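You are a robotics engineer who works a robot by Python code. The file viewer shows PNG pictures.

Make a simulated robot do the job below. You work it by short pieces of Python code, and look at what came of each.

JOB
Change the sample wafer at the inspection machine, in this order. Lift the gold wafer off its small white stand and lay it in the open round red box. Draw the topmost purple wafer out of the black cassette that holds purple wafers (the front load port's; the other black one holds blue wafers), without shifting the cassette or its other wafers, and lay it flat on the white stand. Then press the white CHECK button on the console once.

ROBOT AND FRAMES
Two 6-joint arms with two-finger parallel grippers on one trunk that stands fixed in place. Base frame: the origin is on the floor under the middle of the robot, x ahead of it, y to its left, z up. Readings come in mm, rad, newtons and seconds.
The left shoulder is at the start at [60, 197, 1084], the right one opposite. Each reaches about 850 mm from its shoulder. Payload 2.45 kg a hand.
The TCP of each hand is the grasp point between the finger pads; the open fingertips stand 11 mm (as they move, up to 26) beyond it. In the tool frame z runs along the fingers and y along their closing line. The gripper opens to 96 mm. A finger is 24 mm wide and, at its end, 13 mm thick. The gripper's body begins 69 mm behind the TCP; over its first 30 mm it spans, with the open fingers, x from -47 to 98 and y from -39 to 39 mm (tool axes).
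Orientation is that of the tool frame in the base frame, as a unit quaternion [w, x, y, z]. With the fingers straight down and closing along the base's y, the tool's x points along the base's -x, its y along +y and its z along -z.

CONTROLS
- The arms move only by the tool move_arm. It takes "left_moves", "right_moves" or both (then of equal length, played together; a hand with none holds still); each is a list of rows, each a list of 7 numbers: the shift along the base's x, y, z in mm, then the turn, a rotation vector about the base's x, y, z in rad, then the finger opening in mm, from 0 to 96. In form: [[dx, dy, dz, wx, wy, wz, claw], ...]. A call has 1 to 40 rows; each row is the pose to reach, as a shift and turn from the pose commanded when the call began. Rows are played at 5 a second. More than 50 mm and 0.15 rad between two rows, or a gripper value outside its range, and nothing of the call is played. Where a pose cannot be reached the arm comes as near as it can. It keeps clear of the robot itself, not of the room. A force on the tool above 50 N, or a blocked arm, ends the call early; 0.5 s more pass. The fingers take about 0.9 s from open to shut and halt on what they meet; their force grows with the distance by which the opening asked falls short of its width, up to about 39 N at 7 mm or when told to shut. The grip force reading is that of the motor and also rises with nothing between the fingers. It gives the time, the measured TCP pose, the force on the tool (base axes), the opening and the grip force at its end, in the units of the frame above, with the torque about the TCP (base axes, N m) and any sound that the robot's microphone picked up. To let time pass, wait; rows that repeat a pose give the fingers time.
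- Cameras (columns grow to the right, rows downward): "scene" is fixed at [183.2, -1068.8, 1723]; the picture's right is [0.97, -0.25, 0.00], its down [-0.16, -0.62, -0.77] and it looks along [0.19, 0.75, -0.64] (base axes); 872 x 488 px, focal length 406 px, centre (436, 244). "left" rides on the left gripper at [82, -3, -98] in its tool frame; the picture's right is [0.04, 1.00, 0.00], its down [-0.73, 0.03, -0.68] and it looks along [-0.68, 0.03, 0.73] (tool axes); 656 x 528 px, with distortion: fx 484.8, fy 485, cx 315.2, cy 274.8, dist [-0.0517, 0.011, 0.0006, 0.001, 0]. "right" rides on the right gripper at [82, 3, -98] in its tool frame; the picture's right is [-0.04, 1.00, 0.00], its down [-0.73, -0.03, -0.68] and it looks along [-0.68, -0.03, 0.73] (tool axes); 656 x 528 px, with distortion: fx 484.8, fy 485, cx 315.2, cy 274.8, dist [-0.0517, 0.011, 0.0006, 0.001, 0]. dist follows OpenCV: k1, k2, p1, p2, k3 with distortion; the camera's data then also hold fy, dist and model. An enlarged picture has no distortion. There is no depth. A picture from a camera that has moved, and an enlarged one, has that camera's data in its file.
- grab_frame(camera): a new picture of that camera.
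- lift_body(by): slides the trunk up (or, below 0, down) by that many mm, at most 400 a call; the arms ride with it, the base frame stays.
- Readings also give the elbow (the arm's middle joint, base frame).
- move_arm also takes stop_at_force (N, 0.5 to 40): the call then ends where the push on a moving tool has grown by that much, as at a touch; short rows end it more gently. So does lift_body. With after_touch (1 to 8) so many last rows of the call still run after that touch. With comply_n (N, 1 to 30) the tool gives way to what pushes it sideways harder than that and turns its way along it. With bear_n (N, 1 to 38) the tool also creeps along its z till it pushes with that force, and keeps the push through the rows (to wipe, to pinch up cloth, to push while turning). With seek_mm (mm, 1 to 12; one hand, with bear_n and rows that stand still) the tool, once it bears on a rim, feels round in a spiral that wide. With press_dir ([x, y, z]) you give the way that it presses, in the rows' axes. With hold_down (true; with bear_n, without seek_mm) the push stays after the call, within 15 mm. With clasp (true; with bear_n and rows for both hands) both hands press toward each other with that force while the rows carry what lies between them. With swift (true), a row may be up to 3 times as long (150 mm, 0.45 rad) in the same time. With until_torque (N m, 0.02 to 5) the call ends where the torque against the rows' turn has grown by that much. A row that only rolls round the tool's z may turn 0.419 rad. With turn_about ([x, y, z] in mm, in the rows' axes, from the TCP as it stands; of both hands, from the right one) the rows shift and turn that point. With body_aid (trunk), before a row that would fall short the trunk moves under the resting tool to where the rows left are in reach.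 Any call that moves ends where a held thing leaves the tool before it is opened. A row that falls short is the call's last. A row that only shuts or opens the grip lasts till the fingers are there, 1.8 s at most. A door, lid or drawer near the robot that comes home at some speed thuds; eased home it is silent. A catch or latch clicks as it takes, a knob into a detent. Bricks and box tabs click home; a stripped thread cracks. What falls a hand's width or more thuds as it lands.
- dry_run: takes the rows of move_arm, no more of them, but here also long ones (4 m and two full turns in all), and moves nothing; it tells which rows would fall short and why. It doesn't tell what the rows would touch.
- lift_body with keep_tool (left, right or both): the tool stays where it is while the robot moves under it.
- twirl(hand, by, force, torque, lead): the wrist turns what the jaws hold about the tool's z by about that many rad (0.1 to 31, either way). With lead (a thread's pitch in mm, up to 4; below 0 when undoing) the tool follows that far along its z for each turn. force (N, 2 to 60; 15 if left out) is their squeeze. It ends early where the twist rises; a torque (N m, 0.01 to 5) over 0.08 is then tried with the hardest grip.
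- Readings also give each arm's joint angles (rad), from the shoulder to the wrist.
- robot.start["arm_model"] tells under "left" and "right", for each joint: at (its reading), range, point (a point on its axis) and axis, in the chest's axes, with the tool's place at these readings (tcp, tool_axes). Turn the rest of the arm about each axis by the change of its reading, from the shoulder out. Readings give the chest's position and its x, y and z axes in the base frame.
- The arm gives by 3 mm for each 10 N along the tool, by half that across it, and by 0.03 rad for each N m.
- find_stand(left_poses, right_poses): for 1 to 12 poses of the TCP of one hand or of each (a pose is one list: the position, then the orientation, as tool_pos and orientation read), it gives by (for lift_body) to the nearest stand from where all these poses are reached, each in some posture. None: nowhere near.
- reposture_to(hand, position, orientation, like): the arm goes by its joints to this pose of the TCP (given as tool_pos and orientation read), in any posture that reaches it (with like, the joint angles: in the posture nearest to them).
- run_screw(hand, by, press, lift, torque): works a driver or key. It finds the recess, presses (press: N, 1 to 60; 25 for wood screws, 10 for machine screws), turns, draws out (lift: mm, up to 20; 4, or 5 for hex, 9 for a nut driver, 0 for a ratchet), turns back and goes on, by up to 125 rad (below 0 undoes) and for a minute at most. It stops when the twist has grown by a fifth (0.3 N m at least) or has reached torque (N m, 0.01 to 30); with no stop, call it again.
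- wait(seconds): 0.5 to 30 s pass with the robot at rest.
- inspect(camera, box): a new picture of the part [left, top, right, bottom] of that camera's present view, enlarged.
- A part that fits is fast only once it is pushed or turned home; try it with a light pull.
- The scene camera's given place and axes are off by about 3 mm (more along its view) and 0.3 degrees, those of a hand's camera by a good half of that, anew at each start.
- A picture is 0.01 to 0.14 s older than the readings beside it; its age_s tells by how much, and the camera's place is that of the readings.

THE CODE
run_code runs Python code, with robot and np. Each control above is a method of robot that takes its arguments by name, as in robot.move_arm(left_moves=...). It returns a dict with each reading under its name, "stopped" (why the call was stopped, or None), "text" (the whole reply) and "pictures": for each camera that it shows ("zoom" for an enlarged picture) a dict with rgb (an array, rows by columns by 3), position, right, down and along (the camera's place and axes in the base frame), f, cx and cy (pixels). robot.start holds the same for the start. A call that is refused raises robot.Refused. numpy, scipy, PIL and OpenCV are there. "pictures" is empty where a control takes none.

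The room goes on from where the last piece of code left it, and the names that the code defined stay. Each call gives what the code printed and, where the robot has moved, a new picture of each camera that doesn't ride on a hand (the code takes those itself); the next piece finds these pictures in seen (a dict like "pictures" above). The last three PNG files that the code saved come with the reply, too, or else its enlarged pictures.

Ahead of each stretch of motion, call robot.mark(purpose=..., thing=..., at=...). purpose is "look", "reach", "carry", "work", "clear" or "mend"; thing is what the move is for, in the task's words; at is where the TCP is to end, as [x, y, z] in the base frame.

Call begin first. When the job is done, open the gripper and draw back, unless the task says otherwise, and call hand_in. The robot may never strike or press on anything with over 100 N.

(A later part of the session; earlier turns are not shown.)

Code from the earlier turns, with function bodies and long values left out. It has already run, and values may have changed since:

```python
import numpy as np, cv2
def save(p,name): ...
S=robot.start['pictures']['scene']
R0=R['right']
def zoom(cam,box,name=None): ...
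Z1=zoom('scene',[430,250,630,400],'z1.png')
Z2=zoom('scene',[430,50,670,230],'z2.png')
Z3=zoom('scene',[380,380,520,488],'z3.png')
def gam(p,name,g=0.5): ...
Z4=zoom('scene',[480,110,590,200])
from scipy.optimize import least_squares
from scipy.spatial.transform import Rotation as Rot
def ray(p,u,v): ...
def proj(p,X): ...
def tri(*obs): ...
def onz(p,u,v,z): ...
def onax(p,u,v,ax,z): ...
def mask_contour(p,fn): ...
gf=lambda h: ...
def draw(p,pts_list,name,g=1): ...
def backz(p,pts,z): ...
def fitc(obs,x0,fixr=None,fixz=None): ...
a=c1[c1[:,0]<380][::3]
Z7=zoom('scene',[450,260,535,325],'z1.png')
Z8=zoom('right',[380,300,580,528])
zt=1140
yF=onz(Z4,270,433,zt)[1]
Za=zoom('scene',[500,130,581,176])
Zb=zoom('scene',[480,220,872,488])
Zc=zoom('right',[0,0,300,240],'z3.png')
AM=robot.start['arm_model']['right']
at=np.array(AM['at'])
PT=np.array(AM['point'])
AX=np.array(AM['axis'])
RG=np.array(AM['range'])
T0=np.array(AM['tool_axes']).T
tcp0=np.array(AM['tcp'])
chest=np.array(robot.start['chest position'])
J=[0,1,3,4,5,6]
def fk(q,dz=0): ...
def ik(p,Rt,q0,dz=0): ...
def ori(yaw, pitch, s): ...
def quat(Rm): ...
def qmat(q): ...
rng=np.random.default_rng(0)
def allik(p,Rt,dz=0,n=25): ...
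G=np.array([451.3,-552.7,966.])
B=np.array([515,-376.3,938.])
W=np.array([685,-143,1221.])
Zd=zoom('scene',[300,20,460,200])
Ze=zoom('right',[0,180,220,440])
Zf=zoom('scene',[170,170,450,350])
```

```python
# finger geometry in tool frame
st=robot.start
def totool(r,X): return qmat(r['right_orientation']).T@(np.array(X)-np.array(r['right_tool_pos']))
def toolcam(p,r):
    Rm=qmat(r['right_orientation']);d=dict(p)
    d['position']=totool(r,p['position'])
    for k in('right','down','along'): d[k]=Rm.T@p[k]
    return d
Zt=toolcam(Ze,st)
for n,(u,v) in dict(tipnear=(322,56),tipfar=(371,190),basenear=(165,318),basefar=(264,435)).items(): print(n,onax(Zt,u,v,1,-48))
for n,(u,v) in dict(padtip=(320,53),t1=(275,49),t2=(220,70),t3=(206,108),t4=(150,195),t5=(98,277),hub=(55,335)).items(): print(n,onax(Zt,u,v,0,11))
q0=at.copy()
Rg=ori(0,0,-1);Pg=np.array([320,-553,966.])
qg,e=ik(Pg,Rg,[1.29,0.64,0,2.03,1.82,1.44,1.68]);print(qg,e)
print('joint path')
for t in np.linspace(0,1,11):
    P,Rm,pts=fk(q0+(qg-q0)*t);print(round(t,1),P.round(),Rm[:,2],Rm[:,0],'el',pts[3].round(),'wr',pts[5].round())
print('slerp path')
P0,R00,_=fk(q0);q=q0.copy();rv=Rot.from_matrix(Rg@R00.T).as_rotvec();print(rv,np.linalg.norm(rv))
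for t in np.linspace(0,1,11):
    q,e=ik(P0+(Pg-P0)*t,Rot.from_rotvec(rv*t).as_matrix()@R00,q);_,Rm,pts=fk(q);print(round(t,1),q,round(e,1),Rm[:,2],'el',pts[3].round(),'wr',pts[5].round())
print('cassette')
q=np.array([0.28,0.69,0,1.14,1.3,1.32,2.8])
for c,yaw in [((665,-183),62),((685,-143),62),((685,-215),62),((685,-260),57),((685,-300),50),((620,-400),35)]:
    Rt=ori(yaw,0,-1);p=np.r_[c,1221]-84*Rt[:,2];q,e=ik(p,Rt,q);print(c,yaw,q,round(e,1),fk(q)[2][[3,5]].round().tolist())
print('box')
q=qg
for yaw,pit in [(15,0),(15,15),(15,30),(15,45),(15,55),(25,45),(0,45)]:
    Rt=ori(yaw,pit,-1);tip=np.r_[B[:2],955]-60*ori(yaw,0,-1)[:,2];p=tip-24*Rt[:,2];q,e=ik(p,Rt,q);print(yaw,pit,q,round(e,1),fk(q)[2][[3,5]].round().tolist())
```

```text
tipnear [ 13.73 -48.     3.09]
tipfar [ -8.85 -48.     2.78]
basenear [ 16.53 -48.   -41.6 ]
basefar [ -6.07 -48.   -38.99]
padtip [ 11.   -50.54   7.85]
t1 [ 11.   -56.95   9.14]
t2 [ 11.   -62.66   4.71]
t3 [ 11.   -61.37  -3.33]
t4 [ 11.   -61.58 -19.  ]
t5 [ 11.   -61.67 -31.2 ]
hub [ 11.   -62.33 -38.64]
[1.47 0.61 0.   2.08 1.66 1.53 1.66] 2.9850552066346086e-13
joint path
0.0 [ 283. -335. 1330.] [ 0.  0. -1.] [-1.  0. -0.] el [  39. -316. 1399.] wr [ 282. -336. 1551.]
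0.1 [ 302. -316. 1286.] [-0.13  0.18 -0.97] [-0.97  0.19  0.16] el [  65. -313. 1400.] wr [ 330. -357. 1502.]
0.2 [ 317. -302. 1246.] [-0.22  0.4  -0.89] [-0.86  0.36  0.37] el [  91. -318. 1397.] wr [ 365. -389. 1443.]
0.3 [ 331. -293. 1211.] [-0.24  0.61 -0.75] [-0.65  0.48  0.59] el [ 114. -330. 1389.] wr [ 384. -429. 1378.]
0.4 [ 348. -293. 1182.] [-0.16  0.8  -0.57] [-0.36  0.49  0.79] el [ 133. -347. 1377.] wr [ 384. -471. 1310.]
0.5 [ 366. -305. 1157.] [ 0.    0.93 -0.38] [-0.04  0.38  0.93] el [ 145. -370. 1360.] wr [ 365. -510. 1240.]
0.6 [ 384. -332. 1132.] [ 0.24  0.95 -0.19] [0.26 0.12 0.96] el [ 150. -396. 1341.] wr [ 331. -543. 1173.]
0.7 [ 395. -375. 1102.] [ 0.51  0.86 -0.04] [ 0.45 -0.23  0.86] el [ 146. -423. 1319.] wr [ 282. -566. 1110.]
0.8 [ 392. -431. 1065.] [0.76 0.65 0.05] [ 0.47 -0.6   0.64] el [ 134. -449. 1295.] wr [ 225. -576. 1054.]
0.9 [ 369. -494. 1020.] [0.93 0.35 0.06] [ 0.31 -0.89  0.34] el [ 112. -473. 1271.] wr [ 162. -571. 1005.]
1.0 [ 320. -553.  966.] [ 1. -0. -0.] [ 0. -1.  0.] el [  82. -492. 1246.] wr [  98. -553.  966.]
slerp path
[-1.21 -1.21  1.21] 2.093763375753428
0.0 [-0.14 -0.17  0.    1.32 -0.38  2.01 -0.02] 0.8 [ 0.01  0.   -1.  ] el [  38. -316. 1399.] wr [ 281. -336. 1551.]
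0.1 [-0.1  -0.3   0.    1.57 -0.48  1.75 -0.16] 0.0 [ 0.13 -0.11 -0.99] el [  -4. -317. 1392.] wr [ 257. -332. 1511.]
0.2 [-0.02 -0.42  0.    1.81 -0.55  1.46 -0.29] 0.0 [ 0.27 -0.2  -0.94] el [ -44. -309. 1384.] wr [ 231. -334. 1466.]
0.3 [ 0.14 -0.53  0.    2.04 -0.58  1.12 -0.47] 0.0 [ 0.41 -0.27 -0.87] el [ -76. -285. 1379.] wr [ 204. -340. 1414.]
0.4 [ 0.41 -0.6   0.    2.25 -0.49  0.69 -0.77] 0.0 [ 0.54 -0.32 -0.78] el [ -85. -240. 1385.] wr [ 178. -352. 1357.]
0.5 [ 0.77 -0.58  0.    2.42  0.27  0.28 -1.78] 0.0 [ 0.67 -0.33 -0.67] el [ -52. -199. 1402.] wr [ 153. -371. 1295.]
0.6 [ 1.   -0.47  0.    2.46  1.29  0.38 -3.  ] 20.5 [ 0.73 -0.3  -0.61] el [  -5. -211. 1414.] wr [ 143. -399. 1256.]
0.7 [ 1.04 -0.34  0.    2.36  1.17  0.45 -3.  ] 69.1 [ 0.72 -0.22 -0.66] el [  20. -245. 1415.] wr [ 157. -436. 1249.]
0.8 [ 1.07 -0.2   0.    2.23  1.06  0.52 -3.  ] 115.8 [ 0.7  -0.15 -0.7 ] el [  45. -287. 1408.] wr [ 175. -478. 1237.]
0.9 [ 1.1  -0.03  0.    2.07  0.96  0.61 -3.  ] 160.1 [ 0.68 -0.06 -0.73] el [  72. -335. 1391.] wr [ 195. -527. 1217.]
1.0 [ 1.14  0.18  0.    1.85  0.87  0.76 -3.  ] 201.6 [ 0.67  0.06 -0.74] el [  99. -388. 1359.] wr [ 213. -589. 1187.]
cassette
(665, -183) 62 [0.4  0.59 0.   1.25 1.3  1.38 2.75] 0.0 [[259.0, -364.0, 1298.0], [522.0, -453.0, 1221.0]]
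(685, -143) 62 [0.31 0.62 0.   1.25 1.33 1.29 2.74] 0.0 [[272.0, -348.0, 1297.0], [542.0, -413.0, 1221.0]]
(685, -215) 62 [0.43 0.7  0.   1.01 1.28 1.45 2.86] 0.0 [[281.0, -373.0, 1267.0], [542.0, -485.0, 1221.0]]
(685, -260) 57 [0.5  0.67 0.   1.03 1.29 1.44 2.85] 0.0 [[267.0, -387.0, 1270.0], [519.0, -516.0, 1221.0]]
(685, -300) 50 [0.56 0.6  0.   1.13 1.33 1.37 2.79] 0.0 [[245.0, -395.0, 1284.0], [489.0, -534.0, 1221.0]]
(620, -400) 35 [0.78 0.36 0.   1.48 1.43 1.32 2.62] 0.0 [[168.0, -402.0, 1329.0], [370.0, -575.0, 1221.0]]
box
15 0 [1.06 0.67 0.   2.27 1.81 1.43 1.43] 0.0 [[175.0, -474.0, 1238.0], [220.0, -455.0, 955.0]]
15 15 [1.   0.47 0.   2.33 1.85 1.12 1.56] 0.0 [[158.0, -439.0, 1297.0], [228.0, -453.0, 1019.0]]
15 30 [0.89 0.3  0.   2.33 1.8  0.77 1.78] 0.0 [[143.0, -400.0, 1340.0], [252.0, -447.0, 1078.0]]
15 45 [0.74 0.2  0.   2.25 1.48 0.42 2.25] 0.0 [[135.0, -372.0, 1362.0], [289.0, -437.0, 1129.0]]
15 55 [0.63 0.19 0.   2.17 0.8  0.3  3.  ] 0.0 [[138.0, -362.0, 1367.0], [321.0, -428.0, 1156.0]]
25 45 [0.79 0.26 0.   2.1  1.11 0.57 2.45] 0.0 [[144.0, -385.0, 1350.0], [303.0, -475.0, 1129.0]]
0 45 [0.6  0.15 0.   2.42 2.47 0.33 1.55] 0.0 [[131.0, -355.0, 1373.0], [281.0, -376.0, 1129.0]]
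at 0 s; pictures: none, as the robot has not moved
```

```python
def optpath(qa,qb,n=14,wq=1/0.2,dz=0):
    def Q(x):
        M=np.zeros((n+1,7));M[0]=qa;M[-1]=qb;M[1:-1,J]=x.reshape(n-1,6);return M
    def res(x):
        M=Q(x);F=[fk(q,dz) for q in M];o=[]
        for i in range(n):
            o+= [(F[i+1][0]-F[i][0])/25,Rot.from_matrix(F[i+1][1]@F[i][1].T).as_rotvec()/0.15,(M[i+1]-M[i])[J]*wq]
        return np.concatenate(o)
    lo=np.tile(RG[J,0]+0.05,n-1);hi=np.tile(RG[J,1]-0.05,n-1)
    x0=np.clip(np.array([qa+(qb-qa)*t for t in np.linspace(0,1,n+1)[1:-1]])[:,J].ravel(),lo+1e-3,hi-1e-3)
    return Q(least_squares(res,x0,bounds=(lo,hi),max_nfev=25).x)
Pg=np.array([328,-553,967.])
qg,e=ik(Pg,Rg,qg)
M=optpath(q0,qg,n=10)
for q in M:
    P,Rm,pts=fk(q);print(q,P.round(),Rm[:,2],Rm[:,0],'el',pts[3].round(),'wr',pts[5].round())
from scipy.interpolate import CubicSpline
cmdP=np.array(st['right_tool_pos'],float);cmdR=qmat(st['right_orientation'])
def rows_of(poses):
    return [[*map(float,np.array(p)-cmdP),*map(float,Rot.from_matrix(Rm@cmdR.T).as_rotvec()),float(w)] for p,Rm,w in poses]
def ease(n,a=0.25):
    t=np.arange(1,n+1)/n;v=1/(1-a)
    return np.where(t<a,v*t*t/(2*a),np.where(t>1-a,1-v*(1-t)**2/(2*a),v*(t-a/2)))
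def steps(poses):
    ps=[(cmdP,cmdR,0)]+list(poses)
    return max(np.linalg.norm(ps[i+1][0]-ps[i][0]) for i in range(len(poses))),max(Rot.from_matrix(ps[i+1][1]@ps[i][1].T).magnitude() for i in range(len(poses)))
cs=CubicSpline(np.linspace(0,1,len(M)),M)
poses=[(*fk(cs(t))[:2],96+(24-96)*min(1,t*1.5)) for t in ease(30,0.2)]
print(steps(poses))
print(robot.dry_run(right_moves=rows_of(poses))['text'])
```

```text
[-0.14 -0.17  0.    1.31 -0.38  2.01 -0.02] [ 283. -335. 1330.] [ 0.  0. -1.] [-1.  0. -0.] el [  39. -316. 1399.] wr [ 282. -336. 1551.]
[ 0.15 -0.12  0.    1.37 -0.17  1.96  0.13] [ 292. -347. 1287.] [-0.09  0.2  -0.97] [-0.94  0.3   0.15] el [  57. -313. 1400.] wr [ 313. -392. 1503.]
[ 0.42 -0.03  0.    1.4   0.04  1.96  0.28] [ 299. -360. 1248.] [-0.15  0.44 -0.88] [-0.76  0.52  0.39] el [  84. -323. 1396.] wr [ 333. -458. 1444.]
[0.65 0.07 0.   1.44 0.25 1.96 0.43] [ 306. -375. 1211.] [-0.12  0.67 -0.73] [-0.5   0.6   0.63] el [ 107. -345. 1383.] wr [ 332. -524. 1373.]
[0.85 0.18 0.   1.49 0.45 1.96 0.59] [ 312. -394. 1176.] [ 0.    0.85 -0.53] [-0.19  0.52  0.83] el [ 123. -376. 1362.] wr [ 311. -582. 1293.]
[1.03 0.29 0.   1.57 0.65 1.94 0.77] [ 317. -415. 1141.] [ 0.2   0.93 -0.31] [0.1  0.3  0.95] el [ 127. -409. 1337.] wr [ 273. -621. 1210.]
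[1.17 0.39 0.   1.66 0.84 1.9  0.94] [ 322. -439. 1107.] [ 0.43  0.9  -0.11] [ 0.3  -0.03  0.95] el [ 122. -439. 1311.] wr [ 227. -638. 1132.]
[1.29 0.48 0.   1.76 1.04 1.83 1.12] [ 326. -466. 1073.] [0.66 0.75 0.04] [ 0.4  -0.39  0.83] el [ 112. -462. 1286.] wr [ 180. -632. 1066.]
[1.37 0.55 0.   1.87 1.24 1.75 1.3 ] [ 329. -494. 1039.] [0.84 0.53 0.11] [ 0.37 -0.71  0.6 ] el [ 100. -478. 1267.] wr [ 142. -611. 1015.]
[1.43 0.59 0.   1.98 1.45 1.64 1.48] [ 329. -524. 1004.] [0.96 0.26 0.09] [ 0.22 -0.92  0.31] el [  90. -487. 1253.] wr [ 117. -582.  983.]
[1.45 0.61 0.   2.08 1.68 1.52 1.67] [ 328. -553.  967.] [ 1. -0. -0.] [ 0. -1.  0.] el [  87. -491. 1247.] wr [ 106. -553.  967.]
(np.float64(19.262056759555055), 0.18209862516616043)
right hand would fall short: row 21, 22, 23, 24, 25, 26, 27, 28, 29, 30 (row 21: joint 5 at its end (1 is at the shoulder); short by 17.0 mm and 5.411 rad; another posture of the arm reaches the last pose; with body_aid the robot looks for a place from which the rows are in reach)
at 0 s; pictures: scene
```

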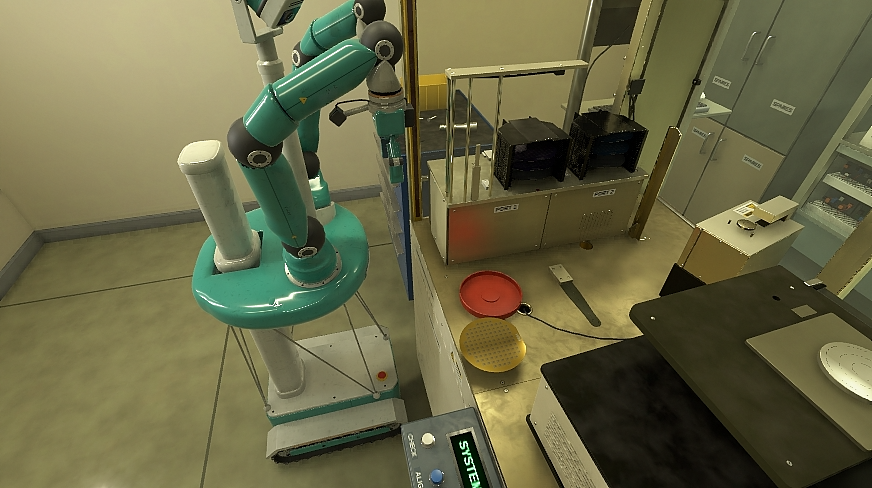

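```python
qg2,e=ik(Pg,Rg,[1.45,0.61,0,2.08,-1.46,-1.52,-1.47]);print(qg2,e)
for t in np.linspace(0,1,11):
    P,Rm,pts=fk(q0+(qg2-q0)*t);print(round(t,1),P.round(),Rm[:,2],Rm[:,0],'el',pts[3].round(),'wr',pts[5].round())
M=optpath(q0,qg2,n=10)
for q in M:
    P,Rm,pts=fk(q);print(q,P.round(),Rm[:,2],Rm[:,0],'el',pts[3].round(),'wr',pts[5].round())
cs=CubicSpline(np.linspace(0,1,len(M)),M)
poses=[(*fk(cs(t))[:2],96+(24-96)*min(1,t*1.5)) for t in ease(24,0.2)]
print(steps(poses))
d=robot.dry_run(right_moves=rows_of(poses));print({k:v for k,v in d.items() if k!='pictures'})
# onward to box and cassette
ext=poses[1::2]+[(np.array([365,-553,967.]),Rg,24),(np.array([365,-553,995.]),Rg,0),(np.array([432,-392,975.]),ori(10,15,-1),0),(np.array([430,-392,970.]),ori(10,30,-1),0),(np.array([430,-392,972.]),ori(10,48,-1),0),(np.array([410,-396,1000.]),ori(10,45,-1),0),(np.array([520,-360,1130.]),ori(35,20,-1),0),(np.array([630,-250,1221.]),ori(62,0,-1),0),(np.array([646,-217,1221.]),ori(62,0,-1),0),(np.array([646,-289,1221.]),ori(62,0,-1),0),(np.array([631,-364,1221.]),ori(50,0,-1),0),(np.array([365,-553,995.]),Rg,0)]
print(robot.dry_run(right_moves=rows_of(ext))['text'])
```

```text
[ 1.45  0.61  0.    2.08 -1.46 -1.52 -1.48] 3.212528802620835e-13
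0.0 [ 283. -335. 1330.] [ 0.  0. -1.] [-1.  0. -0.] el [  39. -316. 1399.] wr [ 282. -336. 1551.]
0.1 [ 361. -389. 1285.] [ 0.14 -0.15 -0.98] [-0.99 -0.04 -0.14] el [  65. -313. 1400.] wr [ 330. -356. 1502.]
0.2 [ 421. -455. 1240.] [ 0.25 -0.3  -0.92] [-0.96 -0.17 -0.21] el [  91. -318. 1397.] wr [ 365. -388. 1444.]
0.3 [ 461. -520. 1194.] [ 0.35 -0.42 -0.84] [-0.92 -0.34 -0.21] el [ 114. -329. 1389.] wr [ 384. -427. 1379.]
0.4 [ 485. -575. 1145.] [ 0.45 -0.48 -0.75] [-0.83 -0.53 -0.15] el [ 133. -347. 1377.] wr [ 385. -468. 1311.]
0.5 [ 493. -613. 1093.] [ 0.56 -0.48 -0.67] [-0.7  -0.71 -0.08] el [ 146. -369. 1361.] wr [ 368. -507. 1242.]
0.6 [ 486. -630. 1040.] [ 0.68 -0.41 -0.61] [-0.52 -0.85 -0.02] el [ 151. -394. 1342.] wr [ 334. -540. 1175.]
0.7 [ 464. -627.  994.] [ 0.8  -0.29 -0.53] [-0.34 -0.94  0.01] el [ 148. -421. 1320.] wr [ 288. -563. 1112.]
0.8 [ 429. -607.  963.] [ 0.9  -0.15 -0.42] [-0.16 -0.99  0.01] el [ 136. -448. 1296.] wr [ 231. -573. 1056.]
0.9 [ 384. -580.  953.] [ 0.97 -0.04 -0.24] [-0.04 -1.    0.  ] el [ 116. -472. 1272.] wr [ 169. -570. 1007.]
1.0 [ 328. -553.  967.] [ 1. -0. -0.] [ 0. -1.  0.] el [  87. -491. 1247.] wr [ 106. -553.  967.]
[-0.14 -0.17  0.    1.31 -0.38  2.01 -0.02] [ 283. -335. 1330.] [ 0.  0. -1.] [-1.  0. -0.] el [  39. -316. 1399.] wr [ 282. -336. 1551.]
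[-0.04 -0.25  0.    1.54 -0.46  1.73 -0.19] [ 301. -367. 1287.] [ 0.11 -0.1  -0.99] [-0.99 -0.11 -0.1 ] el [  12. -314. 1396.] wr [ 276. -344. 1506.]
[ 0.08 -0.31  0.    1.75 -0.53  1.42 -0.34] [ 317. -397. 1245.] [ 0.22 -0.21 -0.95] [-0.96 -0.24 -0.17] el [ -10. -305. 1395.] wr [ 267. -352. 1456.]
[ 0.22 -0.36  0.    1.95 -0.6   1.08 -0.48] [ 332. -427. 1205.] [ 0.34 -0.3  -0.89] [-0.9  -0.38 -0.22] el [ -22. -292. 1397.] wr [ 257. -361. 1403.]
[ 0.39 -0.37  0.    2.13 -0.67  0.71 -0.6 ] [ 344. -454. 1166.] [ 0.45 -0.36 -0.82] [-0.83 -0.52 -0.23] el [ -21. -278. 1401.] wr [ 244. -373. 1346.]
[ 0.58 -0.34  0.    2.27 -0.77  0.31 -0.71] [ 354. -478. 1128.] [ 0.56 -0.4  -0.73] [-0.73 -0.65 -0.21] el [  -4. -271. 1406.] wr [ 229. -390. 1289.]
[ 0.8  -0.25  0.    2.37 -0.88 -0.1  -0.83] [ 359. -499. 1093.] [ 0.68 -0.38 -0.63] [-0.61 -0.77 -0.19] el [  26. -280. 1409.] wr [ 210. -415. 1233.]
[ 1.02 -0.1   0.    2.4  -1.01 -0.51 -0.97] [ 360. -518. 1060.] [ 0.79 -0.32 -0.53] [-0.46 -0.87 -0.17] el [  61. -315. 1400.] wr [ 185. -447. 1177.]
[ 1.21  0.11  0.    2.36 -1.16 -0.9  -1.13] [ 355. -533. 1029.] [ 0.89 -0.22 -0.39] [-0.3  -0.94 -0.14] el [  85. -373. 1371.] wr [ 157. -485. 1116.]
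[ 1.36  0.35  0.    2.26 -1.31 -1.23 -1.31] [ 344. -545.  998.] [ 0.97 -0.11 -0.21] [-0.13 -0.99 -0.09] el [  91. -438. 1318.] wr [ 129. -521. 1045.]
[ 1.45  0.61  0.    2.08 -1.46 -1.52 -1.48] [ 328. -553.  967.] [ 1. -0. -0.] [ 0. -1.  0.] el [  87. -491. 1247.] wr [ 106. -553.  967.]
(np.float64(28.228926207048406), 0.12715373087698364)
{'stopped': None, 'text': 'every row is in reach', 'every row is in reach': ''}
every row is in reach
at 0 s; pictures: scene
```

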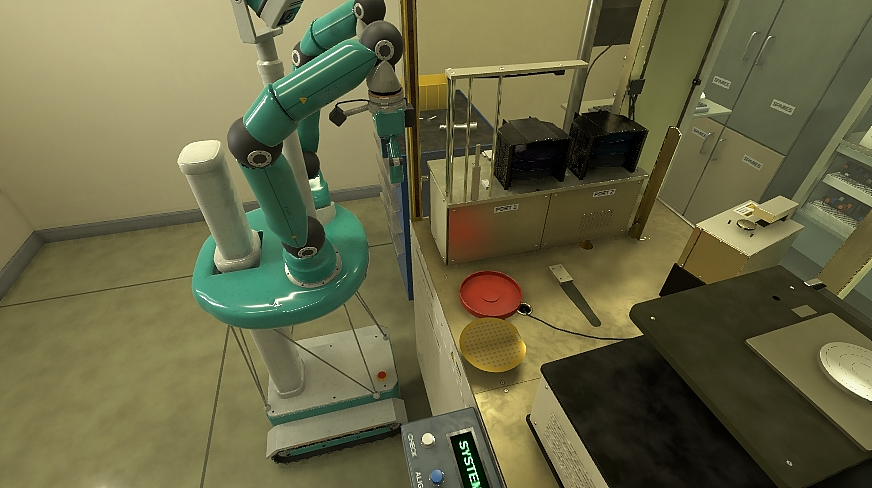

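```python
def optpath(qa,qb,n=14,wq=1/0.2,dz=0,extra=None):
    def Q(x):
        M=np.zeros((n+1,7));M[0]=qa;M[-1]=qb;M[1:-1,J]=x.reshape(n-1,6);return M
    def res(x):
        M=Q(x);F=[fk(q,dz) for q in M];o=[]
        for i in range(n):
            o+= [(F[i+1][0]-F[i][0])/25,Rot.from_matrix(F[i+1][1]@F[i][1].T).as_rotvec()/0.15,(M[i+1]-M[i])[J]*wq]
            if extra: o.append(np.atleast_1d(extra(*F[i])))
        return np.concatenate(o)
    lo=np.tile(RG[J,0]+0.05,n-1);hi=np.tile(RG[J,1]-0.05,n-1)
    x0=np.clip(np.array([qa+(qb-qa)*t for t in np.linspace(0,1,n+1)[1:-1]])[:,J].ravel(),lo+1e-3,hi-1e-3)
    return Q(least_squares(res,x0,bounds=(lo,hi),max_nfev=25).x)
Pg=np.array([325,-553,967.]);qg2,e=ik(Pg,Rg,qg2)
M=optpath(q0,qg2,n=10,extra=lambda P,Rm,pts:max(0,P[0]-322)/15)
for q in M:
    P,Rm,pts=fk(q);print(q,P.round(),Rm[:,2],'el',pts[3].round())
cs=CubicSpline(np.linspace(0,1,len(M)),M)
poses=[(*fk(cs(t))[:2],96+(24-96)*min(1,t*1.5)) for t in ease(24,0.2)]
poses[-1]=(Pg,Rg,24)
print(steps(poses))
d=robot.dry_run(right_moves=rows_of(poses))['text'];print(d)
def show(r):
    Rm=qmat(r['right_orientation'])
    print('stopped',r['stopped'],'t',r['time'],'pos',r['right_tool_pos'],'cmd',cmdP,'rot err',(Rot.from_matrix(Rm@cmdR.T).as_rotvec()*1000).round(1),'F',r['right_wrist_force'],'M',r['right_moment'],'w',r['right_width'],'g',r['right_grip_force'],'q',r['right_joint angles'],'chest',r.get('chest position'),{k:v for k,v in r.items() if 'sound' in k or 'hear' in k})
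def go(poses,**kw):
    global cmdP,cmdR,last
    r=robot.move_arm(right_moves=rows_of(poses),**kw)
    if r['stopped'] is None:
        cmdP=np.array(poses[-1][0],float);cmdR=poses[-1][1]
    else:
        cmdP=np.array(r['right_tool_pos'],float);cmdR=qmat(r['right_orientation']);print(r['text'])
    last=r;show(r);return r
def hand(name=None,g=1):
    p=robot.grab_frame(camera='right')['pictures']['right']
    if name: gam(p,name,g)
    return p
if d.startswith('every'):
    robot.mark(purpose='reach',thing='gold wafer',at=[364,-553,967])
    r=go(poses);print(r['text'])
    H1=hand('h.png')
```

```text
[-0.14 -0.17  0.    1.31 -0.38  2.01 -0.02] [ 283. -335. 1330.] [ 0.  0. -1.] el [  39. -316. 1399.]
[-0.03 -0.26  0.    1.55 -0.46  1.73 -0.19] [ 294. -368. 1286.] [ 0.1  -0.11 -0.99] el [   7. -313. 1396.]
[ 0.1  -0.34  0.    1.77 -0.53  1.43 -0.35] [ 304. -401. 1243.] [ 0.21 -0.21 -0.96] el [ -18. -303. 1394.]
[ 0.25 -0.4   0.    1.98 -0.6   1.09 -0.48] [ 313. -431. 1201.] [ 0.31 -0.31 -0.9 ] el [ -33. -286. 1395.]
[ 0.43 -0.42  0.    2.17 -0.68  0.72 -0.61] [ 319. -459. 1161.] [ 0.42 -0.39 -0.82] el [ -34. -267. 1400.]
[ 0.63 -0.39  0.    2.33 -0.78  0.32 -0.72] [ 323. -483. 1123.] [ 0.52 -0.43 -0.74] el [ -18. -255. 1407.]
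[ 0.87 -0.31  0.    2.43 -0.9  -0.1  -0.84] [ 324. -504. 1088.] [ 0.63 -0.43 -0.65] el [  16. -261. 1412.]
[ 1.1  -0.15  0.    2.46 -1.04 -0.52 -0.98] [ 325. -522. 1057.] [ 0.75 -0.37 -0.55] el [  52. -299. 1405.]
[ 1.29  0.07  0.    2.41 -1.18 -0.91 -1.14] [ 325. -537. 1026.] [ 0.87 -0.26 -0.42] el [  76. -364. 1376.]
[ 1.41  0.33  0.    2.28 -1.33 -1.24 -1.32] [ 324. -547.  997.] [ 0.96 -0.14 -0.23] el [  83. -435. 1322.]
[ 1.45  0.61  0.    2.08 -1.47 -1.52 -1.48] [ 325. -553.  967.] [ 1. -0. -0.] el [  85. -491. 1247.]
(np.float64(28.38631714318442), 0.13697132377604943)
every row is in reach
stopped None t 5.9 pos [325.3, -551.7, 967.9] cmd [ 325. -553.  967.] rot err [ 2. -2.  0.] F [0.3, 0.2, -0.5] M [-0.05, -0.04, 0.0] w 25.0 g 0.1 q [1.457, 0.607, 0.0, 2.089, -1.468, -1.524, -1.475] chest [0.1, -0.5, 1082.5] {}
time: 5.9
left_tool_pos: [303.3, -16.1, 1329.2]
left_orientation: [0.0, 0.0, 1.0, -0.001]
left_wrist_force: [-0.6, -0.6, -0.9]
left_moment: [-0.01, 0.04, 0.02]
left_width: 96.0
left_grip_force: 0.0
left_joint angles: [-0.976, 0.375, 0.0, 1.079, -0.209, 1.972, 0.922]
left_elbow: [145.2, 174.8, 1407.6]
right_tool_pos: [325.3, -551.7, 967.9]
right_orientation: [0.501, -0.499, 0.5, -0.5]
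right_wrist_force: [0.3, 0.2, -0.5]
right_moment: [-0.05, -0.04, 0.0]
right_width: 25.0
right_grip_force: 0.1
right_joint angles: [1.457, 0.607, 0.0, 2.089, -1.468, -1.524, -1.475]
right_elbow: [87.8, -490.6, 1249.1]
right joints allow a turn about the tool's z of: [4.363, -1.396]
trunk travel left (down, up): [-559.0, 31.0]
chest position: [0.1, -0.5, 1082.5]
chest axes: [[1.0, -0.0001, -0.0003], [0.0001, 1.0, 0.0], [0.0003, 0.0, 1.0]]
at 6 s; pictures: scene, h.png
```

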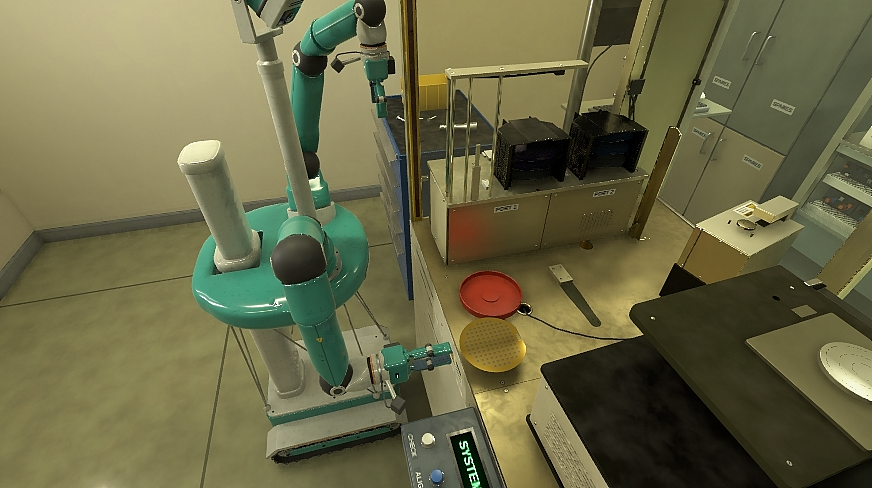

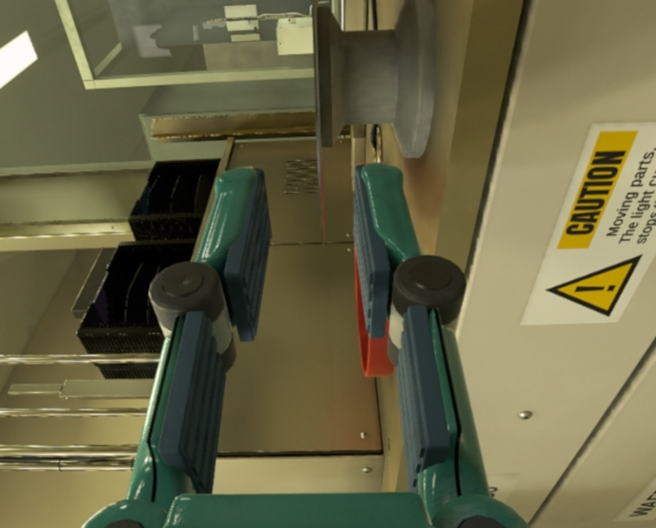

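```python
Y1=zoom('right',[200,0,480,260],'z1.png')
Y2=zoom('right',[180,150,480,390],'z2.png')
Y3=zoom('right',[60,220,260,400]);gam(Y3,'z3.png',0.45)
r1=last
```

```text
at 6 s; pictures: z1.png, z2.png, z3.png
```

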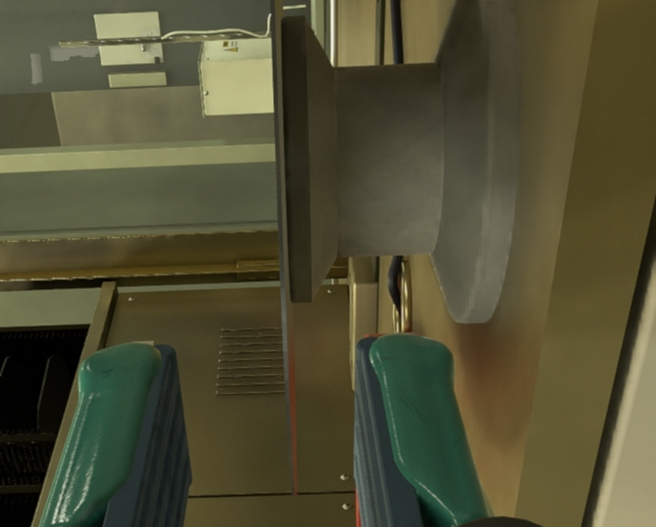

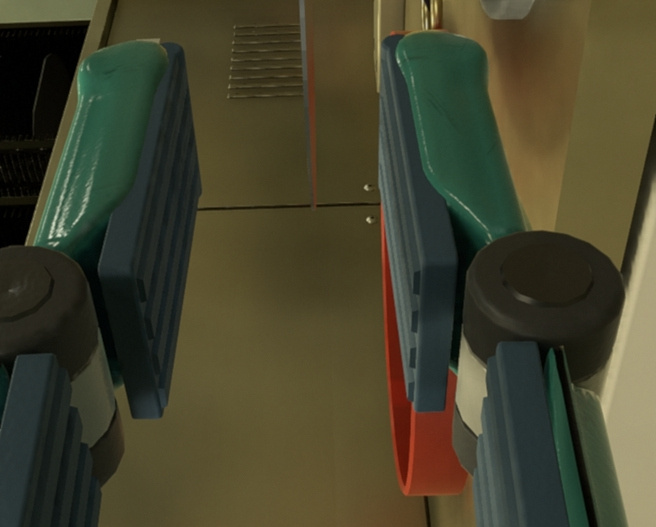

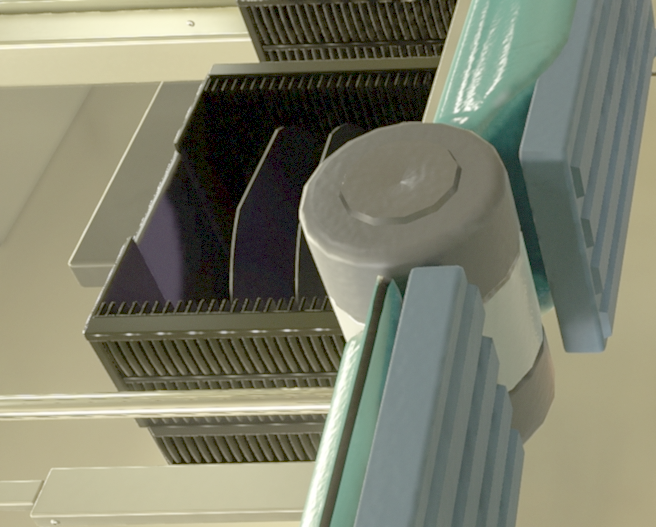

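```python
def oncyl(p,u,v,c,r,far=False):
    o,d=ray(p,u,v);a=d[:2]@d[:2];oc=o[:2]-np.array(c[:2]);b=2*oc@d[:2];cc=oc@oc-r*r
    D=max(b*b-4*a*cc,0);t=(-b+(1 if far else -1)*np.sqrt(D))/(2*a);return o+d*t
for v in (20,120,200,270,350,420,480):
    row=Y1['rgb'][v,266:304].astype(int).sum(1);print(v,row)
for u,v in [(272,20),(275,120),(277,200),(284,350),(290,480)]: print('top',oncyl(Y1,u,v,G,75))
def tangent_dist(p,u,v,c):
    o,d=ray(p,u,v);d=d[:2]/np.linalg.norm(d[:2]);oc=np.array(c[:2])-o[:2];return oc[0]*d[1]-oc[1]*d[0]
print('wafer tangent',tangent_dist(Y1,295,494,G))
print('stand top',tangent_dist(Y1,295,16,G),tangent_dist(Y1,302,302,G),'neck',tangent_dist(Y1,380,66,G),tangent_dist(Y1,380,255,G),'foot',tangent_dist(Y1,470,322,G))
print('stand top z',oncyl(Y1,285,150,G,30),'foot',oncyl(Y1,516,150,G,35))
print('box tangent',tangent_dist(Y2,430,495,B),oncyl(Y2,405,494,B,83),oncyl(Y2,462,493,B,83))
Yt=toolcam(Y2,r1)
for n,(u,v,y) in dict(Utipnear=(184,46,-12.5),Utipfar=(202,192,-12.5),Ubasenear=(136,283,-12.5),Ubasefar=(164,417,-12.5),Ltipnear=(382,38,12.5),Ltipfar=(380,187,12.5),Lbasenear=(423,268,12.5),Lbasefar=(413,410,12.5)).items(): print(n,onax(Yt,u,v,1,y),onax(Yt,u,v,0,11.5 if 'near' in n else -11.5))
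for n,(u,v) in dict(a=(440,30),b=(484,50),c=(488,90),d=(525,230),hub=(623,290)).items(): print(n,onax(Yt,u,v,0,11))
print('W03 flatL',tri((Za,346,334),(Y3,238,207),(Z8,272,405)),'flatR',tri((Za,553,296),(Y3,276,131)))
```

```text
20 [192 359 558 460 257 142 145 149 154 175 197 200 193 200 181 124  91  93  93  93  98 100 100 101  99 104 102 104 107 103 101  99  97 104 107 109 111
 102]
120 [249 248 247 244 242 239 243 239 178 147 145 152 167 204 211 215 201 107  35  45  56  64  73  81  90  89  96  96  94  96  93  96  96  98  93  95  96
  96]
200 [232 234 234 237 233 237 236 237 235 241 232 181 144 149 150 186 215 219 220 180  93  55  64  70  83  90  98  99 101 100 100 102  98 104 100 103  99
 103]
270 [196 184 173 165 154 153 151 149 152 155 156 159 167 171 175 176 176 183 202 209 212 210 164  87  77  93 104 106 112 115 117 116 122 120 120 121 122
 123]
350 [215 213 212 206 211 224 221 214 203 188 178 170 170 171 171 174 188 252 274 268 269 239 194 179 181 179 178 176 184 191 191 191 191 188 189 193 195
 189]
420 [165 160 158 159 164 161 160 162 160 162 159 164 159 159 160 161 162 159 158 160 163 164 167 169 172 180 178 180 181 176 164 160 163 161 159 160 162
 160]
480 [162 163 159 161 158 162 162 161 160 164 159 155 162 156 157 160 158 159 160 156 156 157 160 157 164 172 171 165 180 180 176 161 156 155 154 154 156
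 159]
top [ 389.94 -595.82  965.39]
top [ 382.91 -583.49  965.42]
top [ 378.95 -572.45  965.55]
top [ 376.56 -546.42  965.35]
top [ 396.59 -501.4   965.55]
wafer tangent 77.46950544536173
stand top -28.125443680818037 32.429853581331656 neck -17.78798543045886 22.351595895504232 foot 38.41793583635621
stand top z [ 423.59 -564.2   964.39] foot [ 418.29 -564.33  919.26]
box tangent 86.08198384896116 [ 445.23 -326.79  936.93] [ 445.15 -326.76  916.99]
Utipnear [ 12.2  -12.5   23.31] [ 11.5  -12.67  24.51]
Utipfar [-12.08 -12.5   23.09] [-11.5  -12.39  22.35]
Ubasenear [ 16.97 -12.5  -27.4 ] [ 11.5  -13.93 -21.53]
Ubasefar [ -3.62 -12.5  -26.49] [-11.5  -14.08 -19.94]
Ltipnear [21.18 12.5   8.22] [11.5  13.67 24.86]
Ltipfar [ 0.9  12.5   6.45] [-11.5   13.64  22.27]
Lbasenear [ 29.8   12.5  -40.41] [ 11.5   15.08 -20.49]
Lbasefar [ 12.04  12.5  -39.4 ] [-11.5   14.99 -19.81]
a [11.   21.63 27.3 ]
b [11.   26.8  21.81]
c [11.   26.06 12.35]
d [ 11.    26.34 -14.48]
hub [ 11.    34.43 -23.96]
W03 flatL (array([ 662.8, -215.2, 1220.1]), [1.0, 1.5, 2.1]) flatR (array([ 720. , -208.9, 1219.2]), [1.1, 1.1])
at 6 s; pictures: none, as the robot has not moved
```

```python
G=np.array([450.6,-551.2,965.6])
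def line(p1,R1,w,n,w0=None,a=0.3):
    rv=Rot.from_matrix(R1@cmdR.T).as_rotvec();w0=w if w0 is None else w0
    return [(cmdP+(np.array(p1)-cmdP)*t,Rot.from_rotvec(rv*t).as_matrix()@cmdR,w0+(w-w0)*t) for t in ease(n,a)]
r=go(line([365,-552,965.3],Rg,16,5,w0=24))
H2=hand('h.png');Y1=zoom('right',[240,120,400,280],'z1.png');Y2=zoom('scene',[410,310,540,390],'z2.png')
```

```text
stopped None t 7.4 pos [364.7, -552.5, 966.3] cmd [ 365.  -552.   965.3] rot err [ 4. -2.  2.] F [0.1, 0.8, -0.2] M [-0.01, -0.01, 0.01] w 15.9 g 0.1 q [1.356, 0.623, 0.0, 2.059, -1.379, -1.478, -1.468] chest [-0.0, -0.5, 1082.5] {}
at 7 s; pictures: scene, h.png, z1.png, z2.png
```

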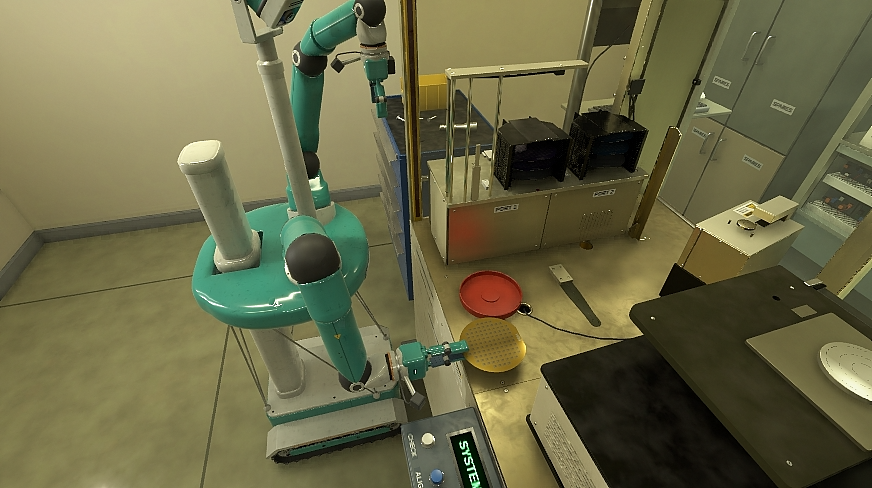

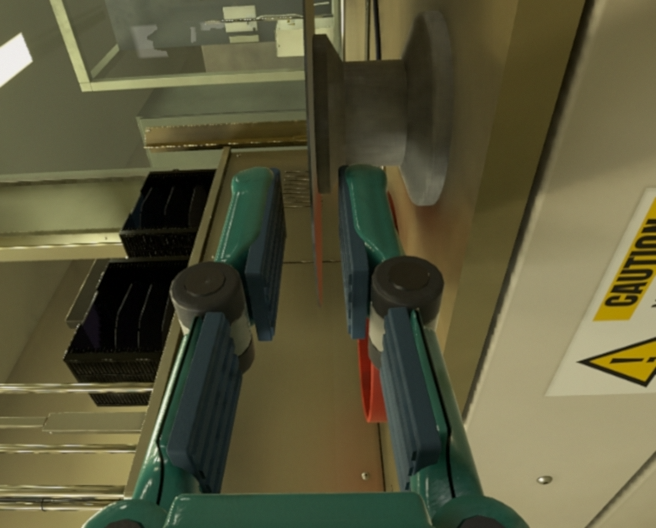

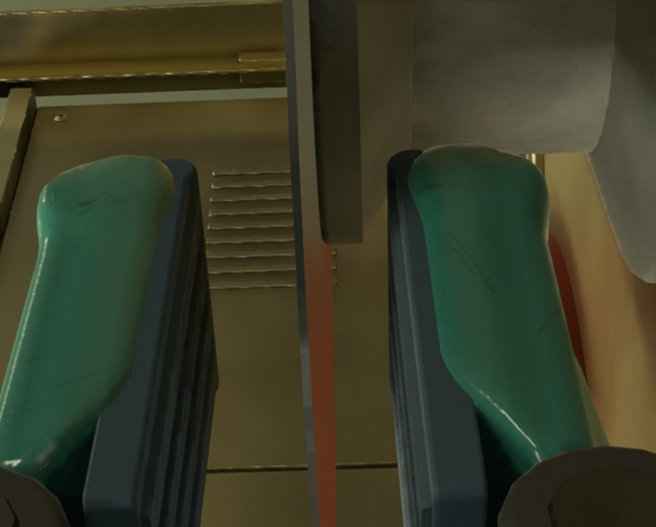

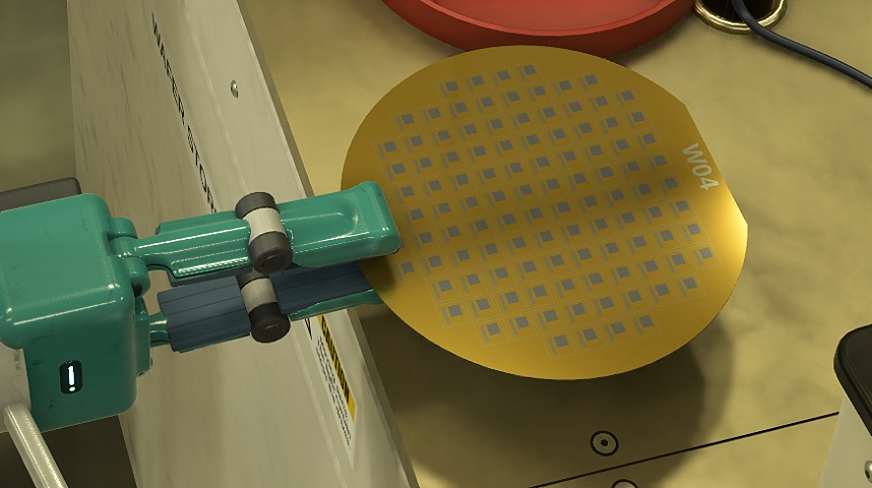

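```python
r=go([(cmdP,cmdR,0)])
rgrip=r
H2=hand('h.png');Y2=zoom('scene',[410,310,540,390],'z2.png')
```

```text
stopped None t 8.3 pos [365.1, -552.5, 966.0] cmd [ 365.  -552.   965.3] rot err [4. 0. 4.] F [-0.6, 0.2, 0.3] M [0.04, 0.01, 0.04] w 0.9 g 34.1 q [1.356, 0.623, 0.0, 2.059, -1.379, -1.477, -1.468] chest [0.1, -0.6, 1082.5] {}
at 8 s; pictures: scene, h.png, z2.png
```

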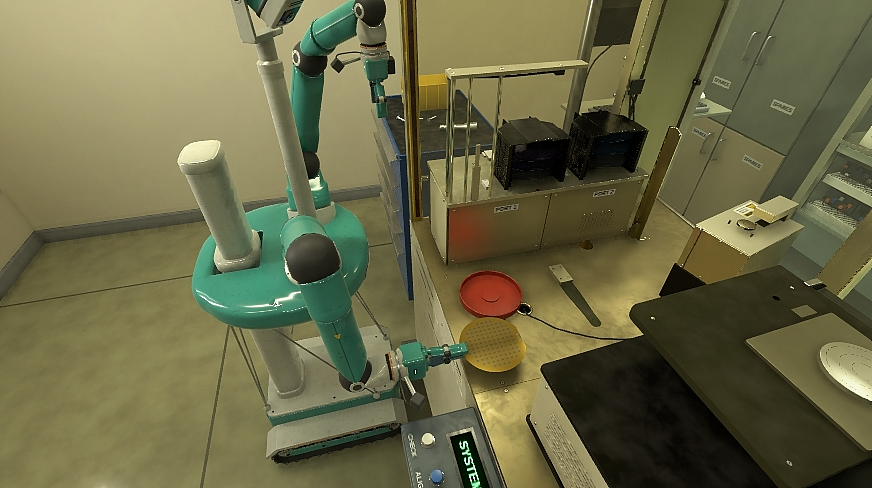

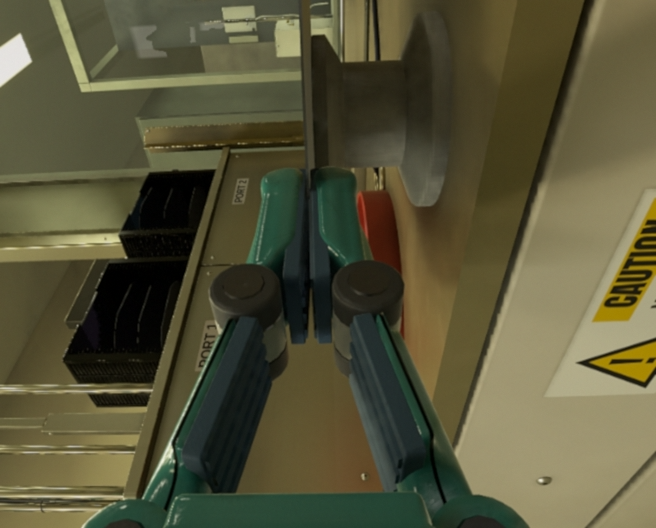

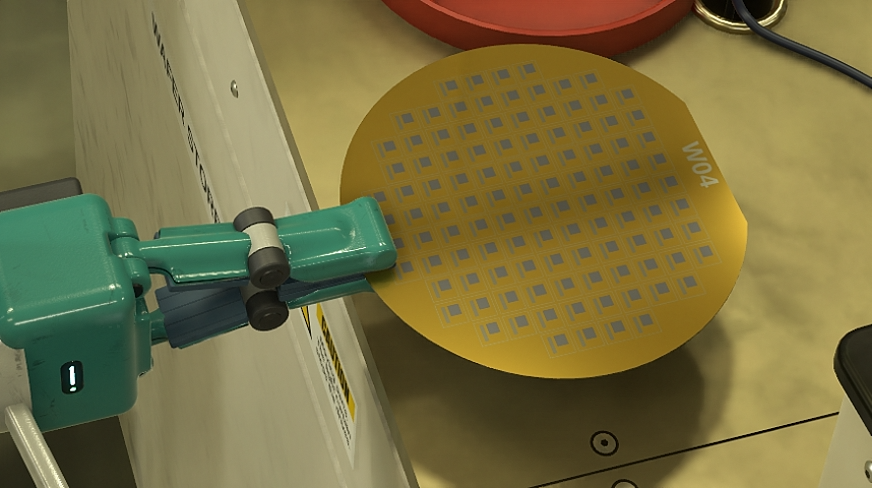

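```python
from scipy.interpolate import PchipInterpolator
off=np.array([-1.3,0,85.5])
def wpose(c,yaw,pit,w=0,o=None):
    Rm=ori(yaw,pit,-1);return (np.array(c,float)-Rm@(off if o is None else o),Rm,w)
def spline(ts,keys,n,a=0.25,o=None):
    f=PchipInterpolator(ts,np.array(keys,float))
    return [wpose(k[:3],k[3],k[4],k[5],o) for k in f(ease(n,a))]
B=np.array([514,-375.5,937.5])
c0=cmdP+cmdR@off
dB=ori(10,0,-1)[:,2]
cB=np.r_[B[:2]+4*dB[:2],962]
keys=[[*c0,0,0,0],[c0[0]+1,c0[1]+3,984,0,0,0],[480,-472,996,4.5,5,0],[510,-395,984,9,12,0],[*cB,10,14,0]]
poses=spline([0,0.16,0.5,0.8,1],keys,16)
print(steps(poses),robot.dry_run(right_moves=rows_of(poses))['text'])
robot.mark(purpose='carry',thing='gold wafer',at=[float(x) for x in (poses[-1][0]-[0,0,22]).round()])
r=go(poses);r3=r
H3=hand('h.png');Y2=zoom('scene',[420,250,560,335],'z2.png');Y3=zoom('scene',[450,315,540,375],'z3.png')
```

```text
(np.float64(24.57984924369207), 0.0465054146068781) every row is in reach
stopped None t 11.9 pos [435.2, -390.5, 982.6] cmd [ 436.47 -390.49  982.68] rot err [-5.  -2.4  4.5] F [-0.4, -0.3, -0.1] M [-0.02, 0.01, -0.01] w 0.9 g 33.6 q [0.956, 0.396, 0.0, 2.429, -1.145, -1.136, -1.637] chest [0.2, -0.5, 1082.5] {}
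at 12 s; pictures: scene, h.png, z2.png, z3.png
```

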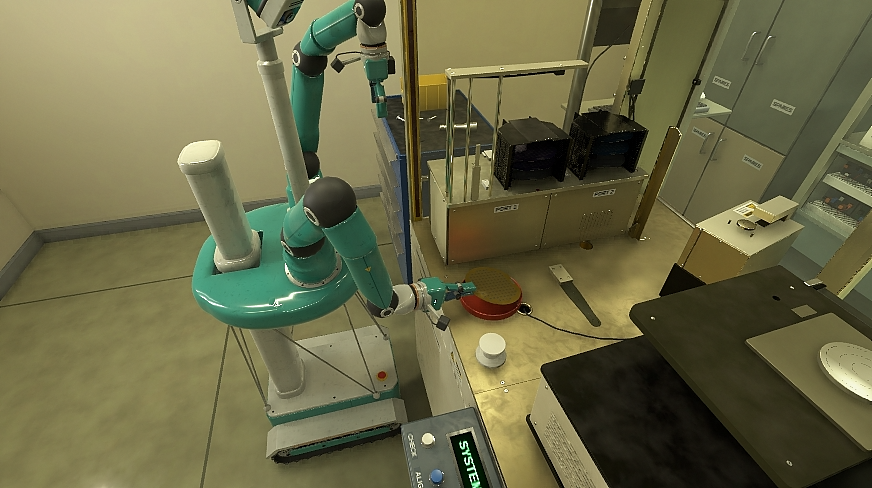

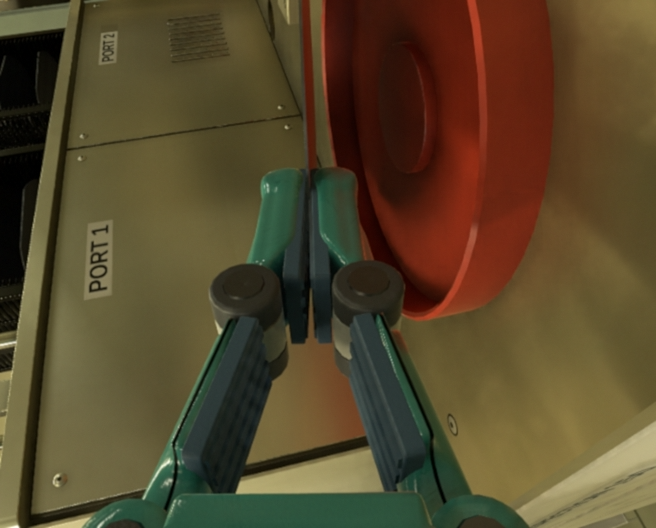

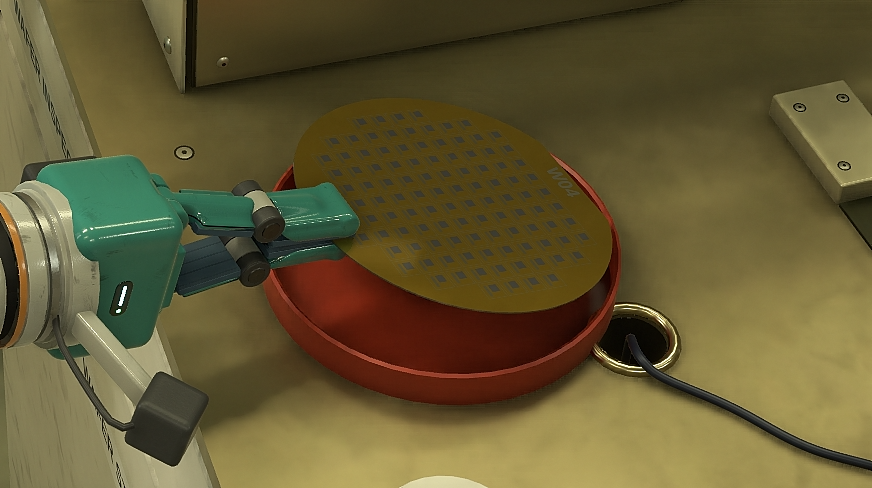

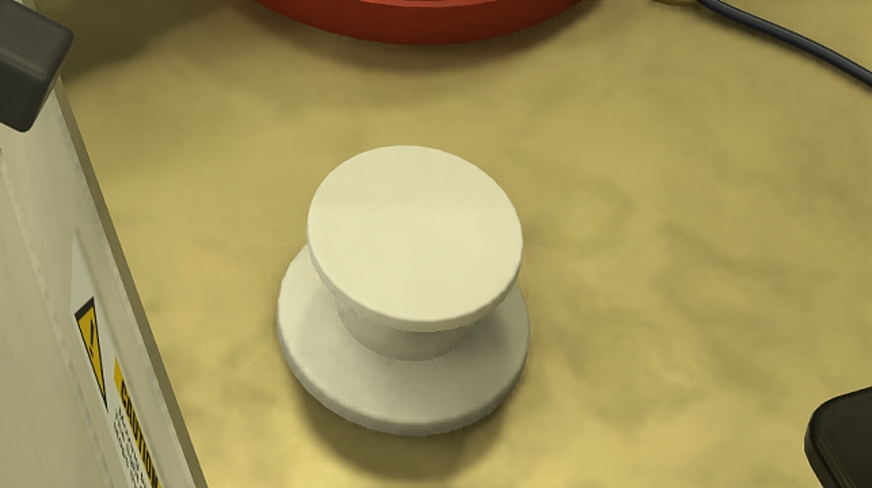

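```python
def circ(c,r,Rm=None,n=240):
    t=np.linspace(0,2*np.pi,n)
    if Rm is None: e1,e2=np.array([1,0,0.]),np.array([0,1,0.])
    else: e1,e2=Rm[:,0],Rm[:,2]
    return np.array(c)+r*(np.outer(np.cos(t),e1)+np.outer(np.sin(t),e2))
Rm=qmat(r3['right_orientation']);cw=np.array(r3['right_tool_pos'])+Rm@off;print('wafer centre by grip',cw)
print('scene: gold on stand',fitc([(Z1,a)],[450,-550,966,75],fixz=966))
rimZ7=[(188,247),(398,79),(659,262),(420,419),(260,360),(560,390),(290,97),(550,112)]
print('scene: box rim',fitc([(Z7,rimZ7)],[515,-376,938,83],fixz=938))
print('scene: stand',fitc([(Y3,[(308,222),(408,145),(523,240),(425,321),(340,165),(490,178),(345,293),(497,297)])],[450,-550,965,30],fixz=965))
pts=[(293,168),(378,98),(612,243),(505,312),(320,116),(450,108),(420,297),(580,292),(510,127)]
P=[]
for u,v in pts:
    o,d=ray(Y2,u,v);n=Rm[:,1];X=o+d*((cw-o)@n)/(d@n);P.append(Rm.T@(X-cw))
P=np.array(P);s=least_squares(lambda x:np.hypot(P[:,0]-x[0],P[:,2]-x[1])-x[2],[0,0,75]);print('scene: held wafer',cw+Rm@[s.x[0],0,s.x[1]],s.x)
Y4=zoom('right',[280,0,600,340])
draw(Y4,[proj(Y4,circ([*B[:2],938],83)),proj(Y4,circ([*B[:2],938],80.5)),proj(Y4,circ([*B[:2],920],83)),proj(Y4,circ([*B[:2],927],25)),proj(Y4,circ([*B[:2],922],25))],'z1.png',0.7)
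```

```text
wafer centre by grip [ 516.65 -374.55  962.03]
scene: gold on stand (array([ 448.94, -552.33,  966.  ,   73.47]), np.float64(0.27))
scene: box rim (array([ 513.6 , -376.79,  938.02,   83.19]), np.float64(0.23))
scene: stand (array([ 449.6 , -553.12,  964.89,   29.61]), np.float64(0.09))
scene: held wafer [ 517.6  -375.57  961.85] [ 1.18  0.77 74.71]
at 12 s; pictures: z1.png
```

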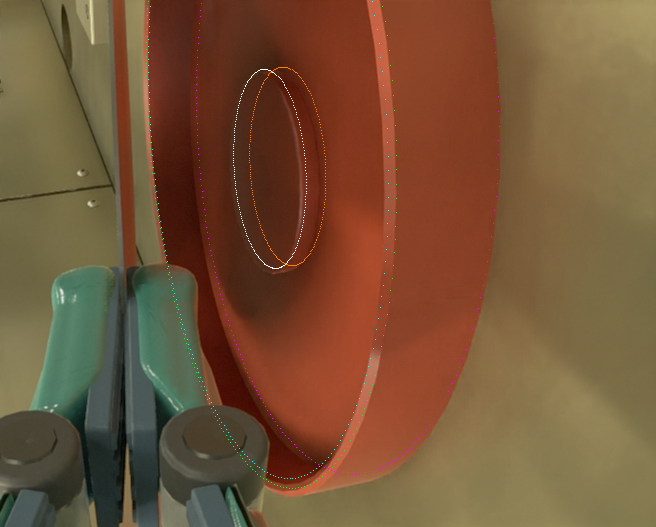

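```python
r=go(line(cmdP+[-0.3,-0.4,-21],cmdR,0,7),stop_at_force=3);r4=r
H3=hand('h.png',0.7);Y2=zoom('scene',[420,250,560,335],'z2.png');Y4=zoom('right',[240,0,520,360]);gam(Y4,'z1.png',0.6)
```

```text
stopped None t 13.6 pos [436.2, -391.6, 961.6] cmd [ 436.17 -390.89  961.68] rot err [-5.  -2.4  4.5] F [1.0, 0.0, -0.1] M [0.04, 0.01, -0.06] w 0.9 g 33.9 q [0.974, 0.471, 0.0, 2.412, -1.138, -1.164, -1.691] chest [0.2, -0.5, 1082.5] {}
at 14 s; pictures: scene, h.png, z2.png, z1.png
```

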